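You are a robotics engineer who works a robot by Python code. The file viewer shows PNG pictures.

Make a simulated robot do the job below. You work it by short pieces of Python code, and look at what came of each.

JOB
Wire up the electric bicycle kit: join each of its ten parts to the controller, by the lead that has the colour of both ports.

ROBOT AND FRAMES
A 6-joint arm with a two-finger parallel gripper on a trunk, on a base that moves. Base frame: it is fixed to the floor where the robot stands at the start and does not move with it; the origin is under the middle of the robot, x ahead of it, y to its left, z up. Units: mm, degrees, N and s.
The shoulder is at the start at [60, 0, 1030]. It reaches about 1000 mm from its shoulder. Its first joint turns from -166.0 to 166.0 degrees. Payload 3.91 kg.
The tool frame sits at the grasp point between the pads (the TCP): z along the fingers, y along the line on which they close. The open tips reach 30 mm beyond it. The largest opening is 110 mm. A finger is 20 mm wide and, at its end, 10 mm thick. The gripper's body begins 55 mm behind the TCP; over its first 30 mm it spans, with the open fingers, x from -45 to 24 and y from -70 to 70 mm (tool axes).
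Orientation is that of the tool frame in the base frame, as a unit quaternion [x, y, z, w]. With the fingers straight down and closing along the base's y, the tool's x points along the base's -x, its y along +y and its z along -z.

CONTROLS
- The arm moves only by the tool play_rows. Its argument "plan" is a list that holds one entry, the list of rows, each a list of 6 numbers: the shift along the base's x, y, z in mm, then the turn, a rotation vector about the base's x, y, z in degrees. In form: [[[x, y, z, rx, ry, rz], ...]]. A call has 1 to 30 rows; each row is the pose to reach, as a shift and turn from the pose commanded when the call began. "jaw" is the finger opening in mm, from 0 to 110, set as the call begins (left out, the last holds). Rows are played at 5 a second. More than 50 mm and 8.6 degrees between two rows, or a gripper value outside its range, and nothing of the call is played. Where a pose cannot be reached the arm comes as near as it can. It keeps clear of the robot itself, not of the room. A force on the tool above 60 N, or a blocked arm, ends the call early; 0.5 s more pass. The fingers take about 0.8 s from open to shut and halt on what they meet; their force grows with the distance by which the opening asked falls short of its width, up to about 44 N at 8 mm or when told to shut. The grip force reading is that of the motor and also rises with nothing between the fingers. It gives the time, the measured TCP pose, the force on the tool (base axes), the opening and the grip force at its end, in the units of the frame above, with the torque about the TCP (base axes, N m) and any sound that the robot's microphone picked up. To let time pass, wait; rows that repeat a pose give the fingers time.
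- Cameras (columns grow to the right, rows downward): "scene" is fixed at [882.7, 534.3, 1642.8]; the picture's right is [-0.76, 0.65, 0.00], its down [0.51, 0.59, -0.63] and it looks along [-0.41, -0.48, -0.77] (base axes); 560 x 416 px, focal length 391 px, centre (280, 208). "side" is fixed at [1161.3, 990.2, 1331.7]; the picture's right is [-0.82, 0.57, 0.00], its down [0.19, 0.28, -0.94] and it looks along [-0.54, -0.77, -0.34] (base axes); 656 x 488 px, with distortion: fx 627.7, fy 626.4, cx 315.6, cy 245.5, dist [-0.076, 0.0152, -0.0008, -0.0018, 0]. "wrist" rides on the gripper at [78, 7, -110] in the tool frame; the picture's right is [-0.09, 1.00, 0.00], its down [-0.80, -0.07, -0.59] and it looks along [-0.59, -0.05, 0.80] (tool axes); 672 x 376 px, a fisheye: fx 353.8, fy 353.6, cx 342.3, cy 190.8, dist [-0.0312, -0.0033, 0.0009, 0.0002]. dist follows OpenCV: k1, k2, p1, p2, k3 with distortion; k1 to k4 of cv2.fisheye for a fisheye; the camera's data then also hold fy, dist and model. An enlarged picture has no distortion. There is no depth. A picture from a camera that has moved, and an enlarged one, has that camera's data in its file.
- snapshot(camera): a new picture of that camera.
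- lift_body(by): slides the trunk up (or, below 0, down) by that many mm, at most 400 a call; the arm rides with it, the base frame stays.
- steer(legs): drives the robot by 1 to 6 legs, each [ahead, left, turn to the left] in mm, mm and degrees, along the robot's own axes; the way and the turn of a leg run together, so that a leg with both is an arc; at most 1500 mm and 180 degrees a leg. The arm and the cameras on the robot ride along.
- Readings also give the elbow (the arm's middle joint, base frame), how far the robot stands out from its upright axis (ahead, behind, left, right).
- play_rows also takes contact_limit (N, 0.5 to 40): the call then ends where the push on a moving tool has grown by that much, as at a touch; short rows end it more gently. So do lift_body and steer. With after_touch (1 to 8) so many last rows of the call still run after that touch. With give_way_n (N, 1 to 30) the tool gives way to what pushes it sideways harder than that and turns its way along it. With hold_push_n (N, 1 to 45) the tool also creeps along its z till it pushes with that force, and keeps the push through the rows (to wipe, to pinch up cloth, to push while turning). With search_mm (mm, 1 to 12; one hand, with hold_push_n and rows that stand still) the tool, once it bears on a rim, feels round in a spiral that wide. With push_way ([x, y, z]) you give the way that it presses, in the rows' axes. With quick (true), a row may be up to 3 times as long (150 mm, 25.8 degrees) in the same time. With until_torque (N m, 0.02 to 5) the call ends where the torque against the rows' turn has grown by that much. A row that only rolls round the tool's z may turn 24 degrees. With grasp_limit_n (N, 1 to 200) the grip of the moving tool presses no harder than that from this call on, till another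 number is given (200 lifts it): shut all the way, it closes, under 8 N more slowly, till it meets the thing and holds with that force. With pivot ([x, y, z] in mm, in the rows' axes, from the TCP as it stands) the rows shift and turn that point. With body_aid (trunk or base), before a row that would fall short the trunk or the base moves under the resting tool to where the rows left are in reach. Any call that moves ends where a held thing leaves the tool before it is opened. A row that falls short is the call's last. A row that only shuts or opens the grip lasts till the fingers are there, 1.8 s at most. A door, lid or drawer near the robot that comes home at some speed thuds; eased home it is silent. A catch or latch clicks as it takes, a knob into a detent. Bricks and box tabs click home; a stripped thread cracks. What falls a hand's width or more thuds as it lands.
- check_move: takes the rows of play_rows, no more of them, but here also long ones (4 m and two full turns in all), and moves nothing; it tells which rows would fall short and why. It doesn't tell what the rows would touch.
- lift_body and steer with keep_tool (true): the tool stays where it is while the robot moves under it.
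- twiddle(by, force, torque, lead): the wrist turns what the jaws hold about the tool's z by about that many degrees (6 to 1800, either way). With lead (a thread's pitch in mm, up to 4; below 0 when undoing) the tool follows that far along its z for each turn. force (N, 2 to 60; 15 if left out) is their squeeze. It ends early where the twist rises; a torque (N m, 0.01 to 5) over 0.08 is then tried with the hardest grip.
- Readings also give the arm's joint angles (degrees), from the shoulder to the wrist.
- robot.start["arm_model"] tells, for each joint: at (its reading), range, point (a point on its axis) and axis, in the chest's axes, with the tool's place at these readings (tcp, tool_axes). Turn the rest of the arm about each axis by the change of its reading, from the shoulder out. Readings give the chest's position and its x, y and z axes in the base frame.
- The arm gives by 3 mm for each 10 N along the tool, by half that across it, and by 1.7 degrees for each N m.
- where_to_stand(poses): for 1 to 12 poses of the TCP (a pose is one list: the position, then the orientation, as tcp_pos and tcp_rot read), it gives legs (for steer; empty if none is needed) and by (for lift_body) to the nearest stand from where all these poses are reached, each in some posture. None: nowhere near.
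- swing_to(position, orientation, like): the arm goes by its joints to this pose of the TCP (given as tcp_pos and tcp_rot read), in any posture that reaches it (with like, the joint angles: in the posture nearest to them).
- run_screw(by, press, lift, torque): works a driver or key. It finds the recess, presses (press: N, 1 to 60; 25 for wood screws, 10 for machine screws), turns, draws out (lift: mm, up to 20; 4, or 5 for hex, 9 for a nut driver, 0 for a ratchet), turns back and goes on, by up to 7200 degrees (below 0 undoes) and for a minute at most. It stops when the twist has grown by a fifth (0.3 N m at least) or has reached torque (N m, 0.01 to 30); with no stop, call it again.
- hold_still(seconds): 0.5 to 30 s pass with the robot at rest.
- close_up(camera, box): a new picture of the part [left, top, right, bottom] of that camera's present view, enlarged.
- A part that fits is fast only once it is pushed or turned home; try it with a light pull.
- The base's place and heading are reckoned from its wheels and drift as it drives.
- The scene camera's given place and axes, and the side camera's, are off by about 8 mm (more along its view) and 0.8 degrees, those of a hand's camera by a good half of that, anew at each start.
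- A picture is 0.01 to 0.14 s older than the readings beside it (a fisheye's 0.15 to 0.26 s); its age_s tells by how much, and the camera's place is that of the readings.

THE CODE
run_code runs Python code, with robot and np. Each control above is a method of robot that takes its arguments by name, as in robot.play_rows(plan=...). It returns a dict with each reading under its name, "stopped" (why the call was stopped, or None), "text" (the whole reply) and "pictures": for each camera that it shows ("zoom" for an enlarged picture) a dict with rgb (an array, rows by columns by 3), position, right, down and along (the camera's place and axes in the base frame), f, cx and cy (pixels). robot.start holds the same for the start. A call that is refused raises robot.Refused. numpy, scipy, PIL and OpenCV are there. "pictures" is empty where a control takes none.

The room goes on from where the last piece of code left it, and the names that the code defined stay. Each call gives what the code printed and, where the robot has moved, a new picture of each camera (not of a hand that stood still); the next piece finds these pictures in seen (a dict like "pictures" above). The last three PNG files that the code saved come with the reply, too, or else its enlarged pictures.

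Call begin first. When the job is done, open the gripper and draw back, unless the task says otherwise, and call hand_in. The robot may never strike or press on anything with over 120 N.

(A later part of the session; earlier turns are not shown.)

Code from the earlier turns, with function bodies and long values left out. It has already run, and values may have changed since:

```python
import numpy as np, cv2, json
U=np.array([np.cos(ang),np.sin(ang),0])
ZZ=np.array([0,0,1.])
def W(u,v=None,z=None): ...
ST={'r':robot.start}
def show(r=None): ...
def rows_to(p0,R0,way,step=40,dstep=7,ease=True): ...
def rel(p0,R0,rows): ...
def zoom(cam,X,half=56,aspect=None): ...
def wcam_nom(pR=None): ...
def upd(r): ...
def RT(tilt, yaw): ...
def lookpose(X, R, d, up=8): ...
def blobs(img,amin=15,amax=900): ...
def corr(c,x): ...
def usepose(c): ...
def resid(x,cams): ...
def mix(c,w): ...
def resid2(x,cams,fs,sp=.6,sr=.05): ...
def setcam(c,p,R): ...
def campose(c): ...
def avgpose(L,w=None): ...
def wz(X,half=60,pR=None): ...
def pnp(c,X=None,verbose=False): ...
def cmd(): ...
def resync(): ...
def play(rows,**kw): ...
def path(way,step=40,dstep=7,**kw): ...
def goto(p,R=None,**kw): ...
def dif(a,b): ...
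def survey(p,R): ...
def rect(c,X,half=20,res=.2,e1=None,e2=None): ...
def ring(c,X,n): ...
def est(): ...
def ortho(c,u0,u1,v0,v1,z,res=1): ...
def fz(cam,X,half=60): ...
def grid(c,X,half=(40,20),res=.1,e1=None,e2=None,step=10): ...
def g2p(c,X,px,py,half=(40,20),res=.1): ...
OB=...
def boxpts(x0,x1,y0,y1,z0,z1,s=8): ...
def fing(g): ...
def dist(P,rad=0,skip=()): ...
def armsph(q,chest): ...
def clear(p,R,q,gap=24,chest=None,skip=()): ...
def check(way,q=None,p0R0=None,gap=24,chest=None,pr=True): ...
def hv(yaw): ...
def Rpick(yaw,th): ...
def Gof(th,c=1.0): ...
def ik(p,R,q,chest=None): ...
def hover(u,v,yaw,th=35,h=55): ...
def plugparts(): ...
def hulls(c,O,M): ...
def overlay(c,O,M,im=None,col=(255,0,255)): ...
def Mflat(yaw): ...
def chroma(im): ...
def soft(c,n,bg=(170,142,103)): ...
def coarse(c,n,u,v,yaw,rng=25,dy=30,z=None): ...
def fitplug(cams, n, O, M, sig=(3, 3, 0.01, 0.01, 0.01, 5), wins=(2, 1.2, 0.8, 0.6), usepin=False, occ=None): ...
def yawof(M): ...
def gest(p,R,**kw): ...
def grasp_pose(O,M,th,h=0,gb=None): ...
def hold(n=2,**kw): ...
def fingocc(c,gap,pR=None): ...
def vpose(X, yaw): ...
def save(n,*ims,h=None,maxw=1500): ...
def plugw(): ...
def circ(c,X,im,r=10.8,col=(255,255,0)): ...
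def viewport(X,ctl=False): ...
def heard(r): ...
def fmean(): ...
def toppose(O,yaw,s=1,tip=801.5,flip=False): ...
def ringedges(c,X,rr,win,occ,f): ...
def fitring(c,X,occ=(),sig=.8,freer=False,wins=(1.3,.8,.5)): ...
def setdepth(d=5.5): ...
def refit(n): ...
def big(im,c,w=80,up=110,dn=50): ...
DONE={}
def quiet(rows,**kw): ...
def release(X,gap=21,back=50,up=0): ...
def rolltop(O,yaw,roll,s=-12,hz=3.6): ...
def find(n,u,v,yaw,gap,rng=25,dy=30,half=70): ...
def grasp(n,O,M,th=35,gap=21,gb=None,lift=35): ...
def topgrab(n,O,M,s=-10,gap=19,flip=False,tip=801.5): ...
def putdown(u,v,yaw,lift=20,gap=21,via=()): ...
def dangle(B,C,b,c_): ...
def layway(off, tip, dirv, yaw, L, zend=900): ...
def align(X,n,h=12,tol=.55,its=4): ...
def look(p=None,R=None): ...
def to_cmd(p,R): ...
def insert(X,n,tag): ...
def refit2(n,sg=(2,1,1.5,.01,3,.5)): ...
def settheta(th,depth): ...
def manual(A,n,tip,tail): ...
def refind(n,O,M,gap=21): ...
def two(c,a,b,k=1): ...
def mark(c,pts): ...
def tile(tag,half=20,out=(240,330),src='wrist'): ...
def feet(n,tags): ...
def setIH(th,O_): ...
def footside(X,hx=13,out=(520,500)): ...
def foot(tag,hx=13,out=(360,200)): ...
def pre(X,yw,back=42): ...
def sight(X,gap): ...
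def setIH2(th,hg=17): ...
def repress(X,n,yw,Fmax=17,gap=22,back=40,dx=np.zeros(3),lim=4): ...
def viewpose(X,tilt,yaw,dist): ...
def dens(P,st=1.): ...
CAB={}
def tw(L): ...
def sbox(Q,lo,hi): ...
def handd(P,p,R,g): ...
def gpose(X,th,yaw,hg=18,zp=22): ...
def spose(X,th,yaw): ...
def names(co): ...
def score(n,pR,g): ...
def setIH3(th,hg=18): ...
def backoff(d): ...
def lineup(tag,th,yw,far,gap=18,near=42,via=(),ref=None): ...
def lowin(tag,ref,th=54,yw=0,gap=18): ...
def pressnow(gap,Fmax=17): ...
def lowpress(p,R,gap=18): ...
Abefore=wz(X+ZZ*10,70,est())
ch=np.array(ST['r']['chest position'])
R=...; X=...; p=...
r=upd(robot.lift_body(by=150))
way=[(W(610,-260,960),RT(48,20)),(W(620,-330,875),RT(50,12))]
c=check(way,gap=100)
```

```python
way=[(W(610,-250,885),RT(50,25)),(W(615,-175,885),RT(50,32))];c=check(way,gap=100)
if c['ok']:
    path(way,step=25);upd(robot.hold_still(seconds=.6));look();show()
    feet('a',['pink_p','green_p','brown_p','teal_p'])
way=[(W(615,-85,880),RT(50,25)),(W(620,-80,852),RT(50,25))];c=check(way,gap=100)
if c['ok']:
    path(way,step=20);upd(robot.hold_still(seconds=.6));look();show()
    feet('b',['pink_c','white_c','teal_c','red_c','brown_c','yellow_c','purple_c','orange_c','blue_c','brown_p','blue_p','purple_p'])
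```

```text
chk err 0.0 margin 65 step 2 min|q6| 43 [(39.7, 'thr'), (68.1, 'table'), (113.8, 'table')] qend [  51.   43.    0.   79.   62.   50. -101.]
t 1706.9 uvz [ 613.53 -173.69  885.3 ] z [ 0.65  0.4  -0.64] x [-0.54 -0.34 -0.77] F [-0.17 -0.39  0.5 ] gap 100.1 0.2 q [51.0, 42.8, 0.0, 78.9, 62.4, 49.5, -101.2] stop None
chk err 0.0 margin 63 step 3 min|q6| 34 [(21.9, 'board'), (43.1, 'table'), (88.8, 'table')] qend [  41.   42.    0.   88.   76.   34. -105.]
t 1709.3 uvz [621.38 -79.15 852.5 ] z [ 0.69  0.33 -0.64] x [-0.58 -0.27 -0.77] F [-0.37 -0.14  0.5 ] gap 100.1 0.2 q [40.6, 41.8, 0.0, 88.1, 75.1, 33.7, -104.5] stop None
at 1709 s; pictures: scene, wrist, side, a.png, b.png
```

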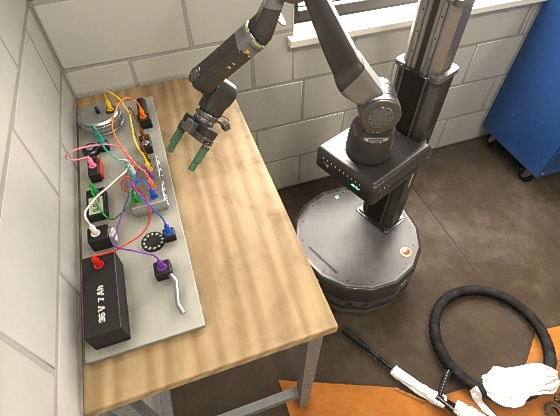

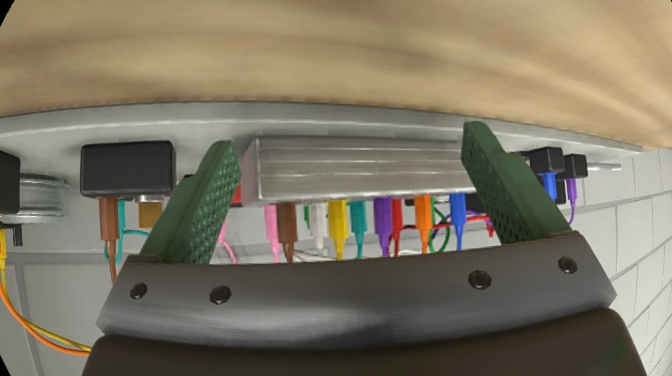

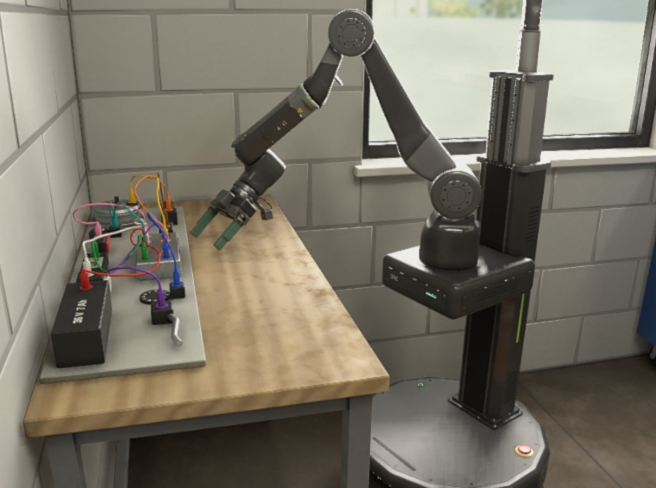

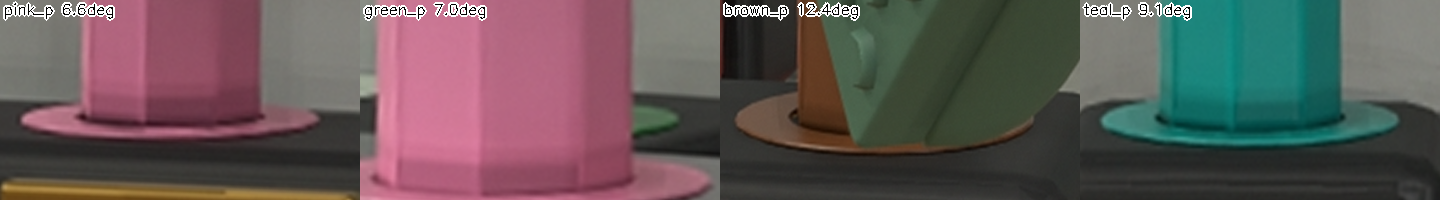

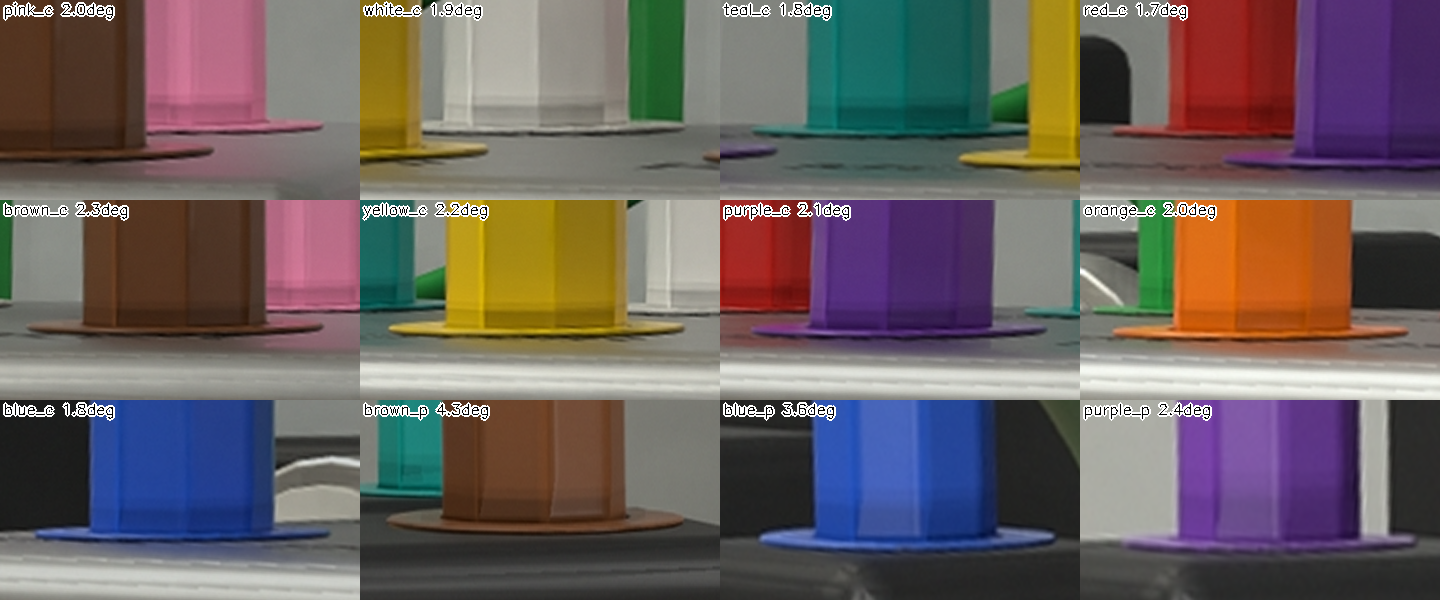

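```python
p0,R0=cmd()
way=[(p0+ZZ*70-U*25,R0),(W(500,-100,1080),RT(20,15))];c=check(way,gap=100)
if c['ok']:
    path(way,step=25,jaw=100);r=upd(robot.hold_still(seconds=3));print(heard(r));look();show()
C=fz('scene',W(790,0,840),150);B=fz('side',W(780,0,870),120)
s0=robot.start['pictures']['scene']['rgb'];s1=robot.snapshot(camera='scene')['pictures']['scene']['rgb']
save('a',cv2.resize(s0[50:400,50:350],None,fx=2.3,fy=2.3,interpolation=cv2.INTER_CUBIC),cv2.resize(s1[50:400,50:350],None,fx=2.3,fy=2.3,interpolation=cv2.INTER_CUBIC))
save('b',B,C,h=540)
save('c',*[tile(t,src='side',out=(200,275)) for t in ['green_p','green_c','white_p','red_p','pink_p','teal_p','yellow_p']])
```

```text
chk err 0.0 margin 50 step 10 min|q6| 34 [(38.8, 'board'), (60.6, 'table'), (106.3, 'table')] qend [ 32.  13.   0.  85.   9.  65. -29.]
[]
t 1715.5 uvz [ 499.25  -99.17 1080.2 ] z [ 0.33  0.08 -0.94] x [-0.91 -0.24 -0.34] F [-0.29 -1.19 -0.1 ] gap 100.1 0.1 q [32.0, 12.5, 0.0, 85.0, 9.0, 64.4, -28.2] stop None
at 1716 s; pictures: scene, wrist, side, a.png, b.png, c.png
```

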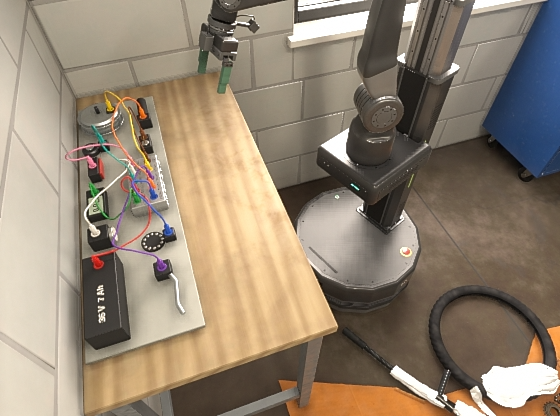

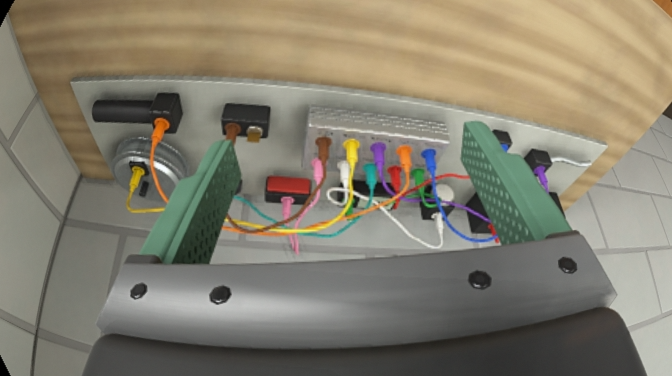

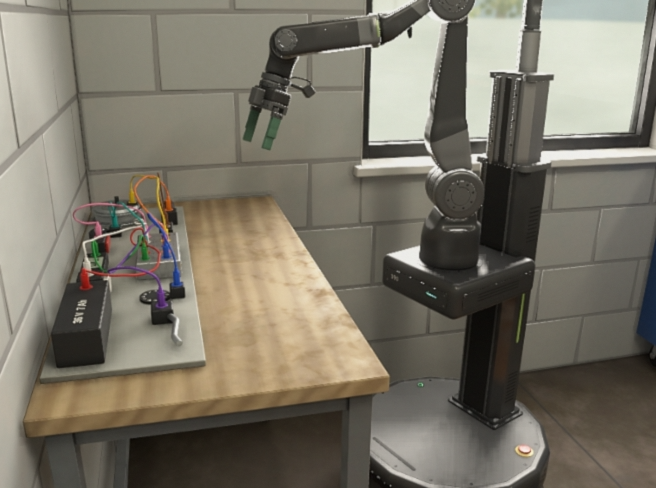

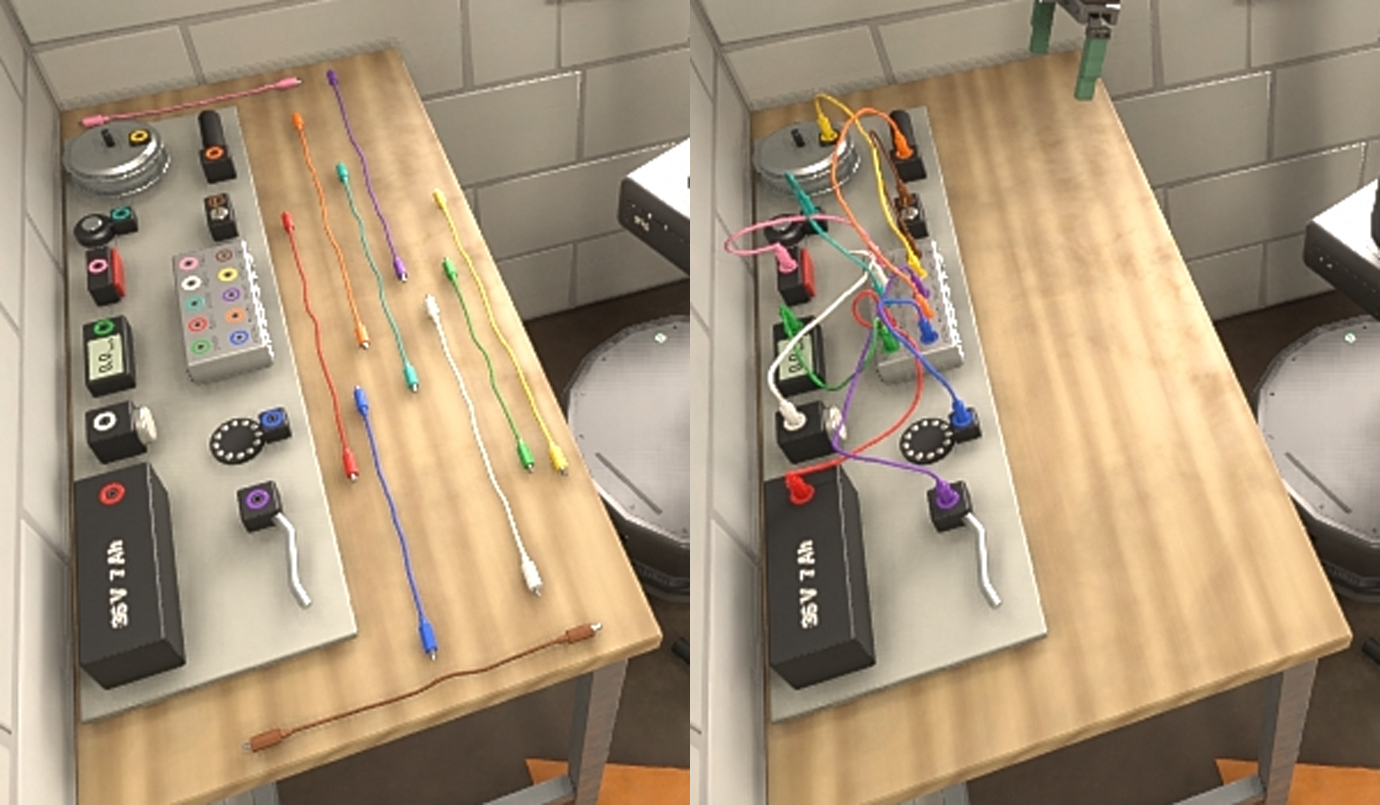

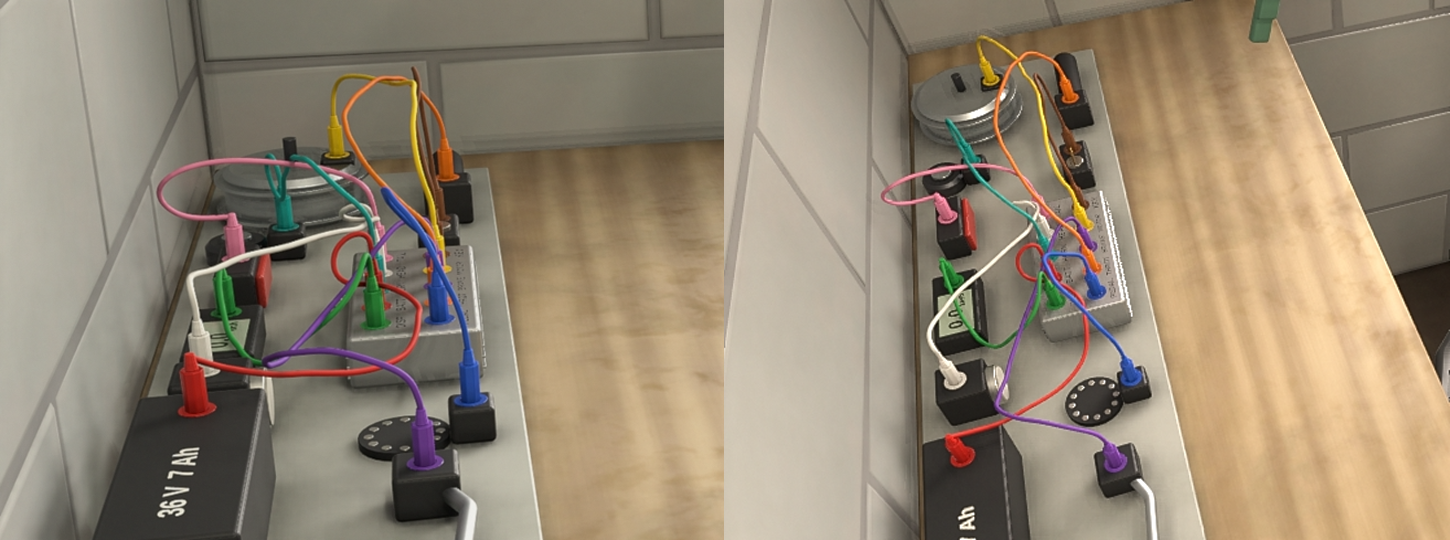

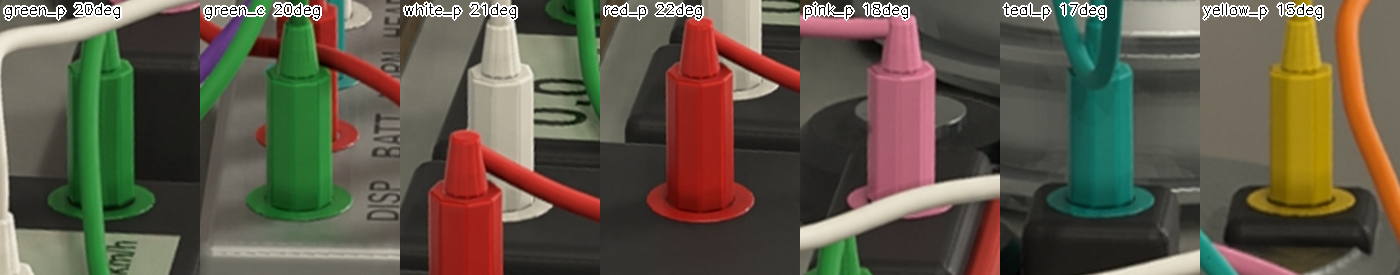

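Request:
hand_in()

```text
Handed in.
```

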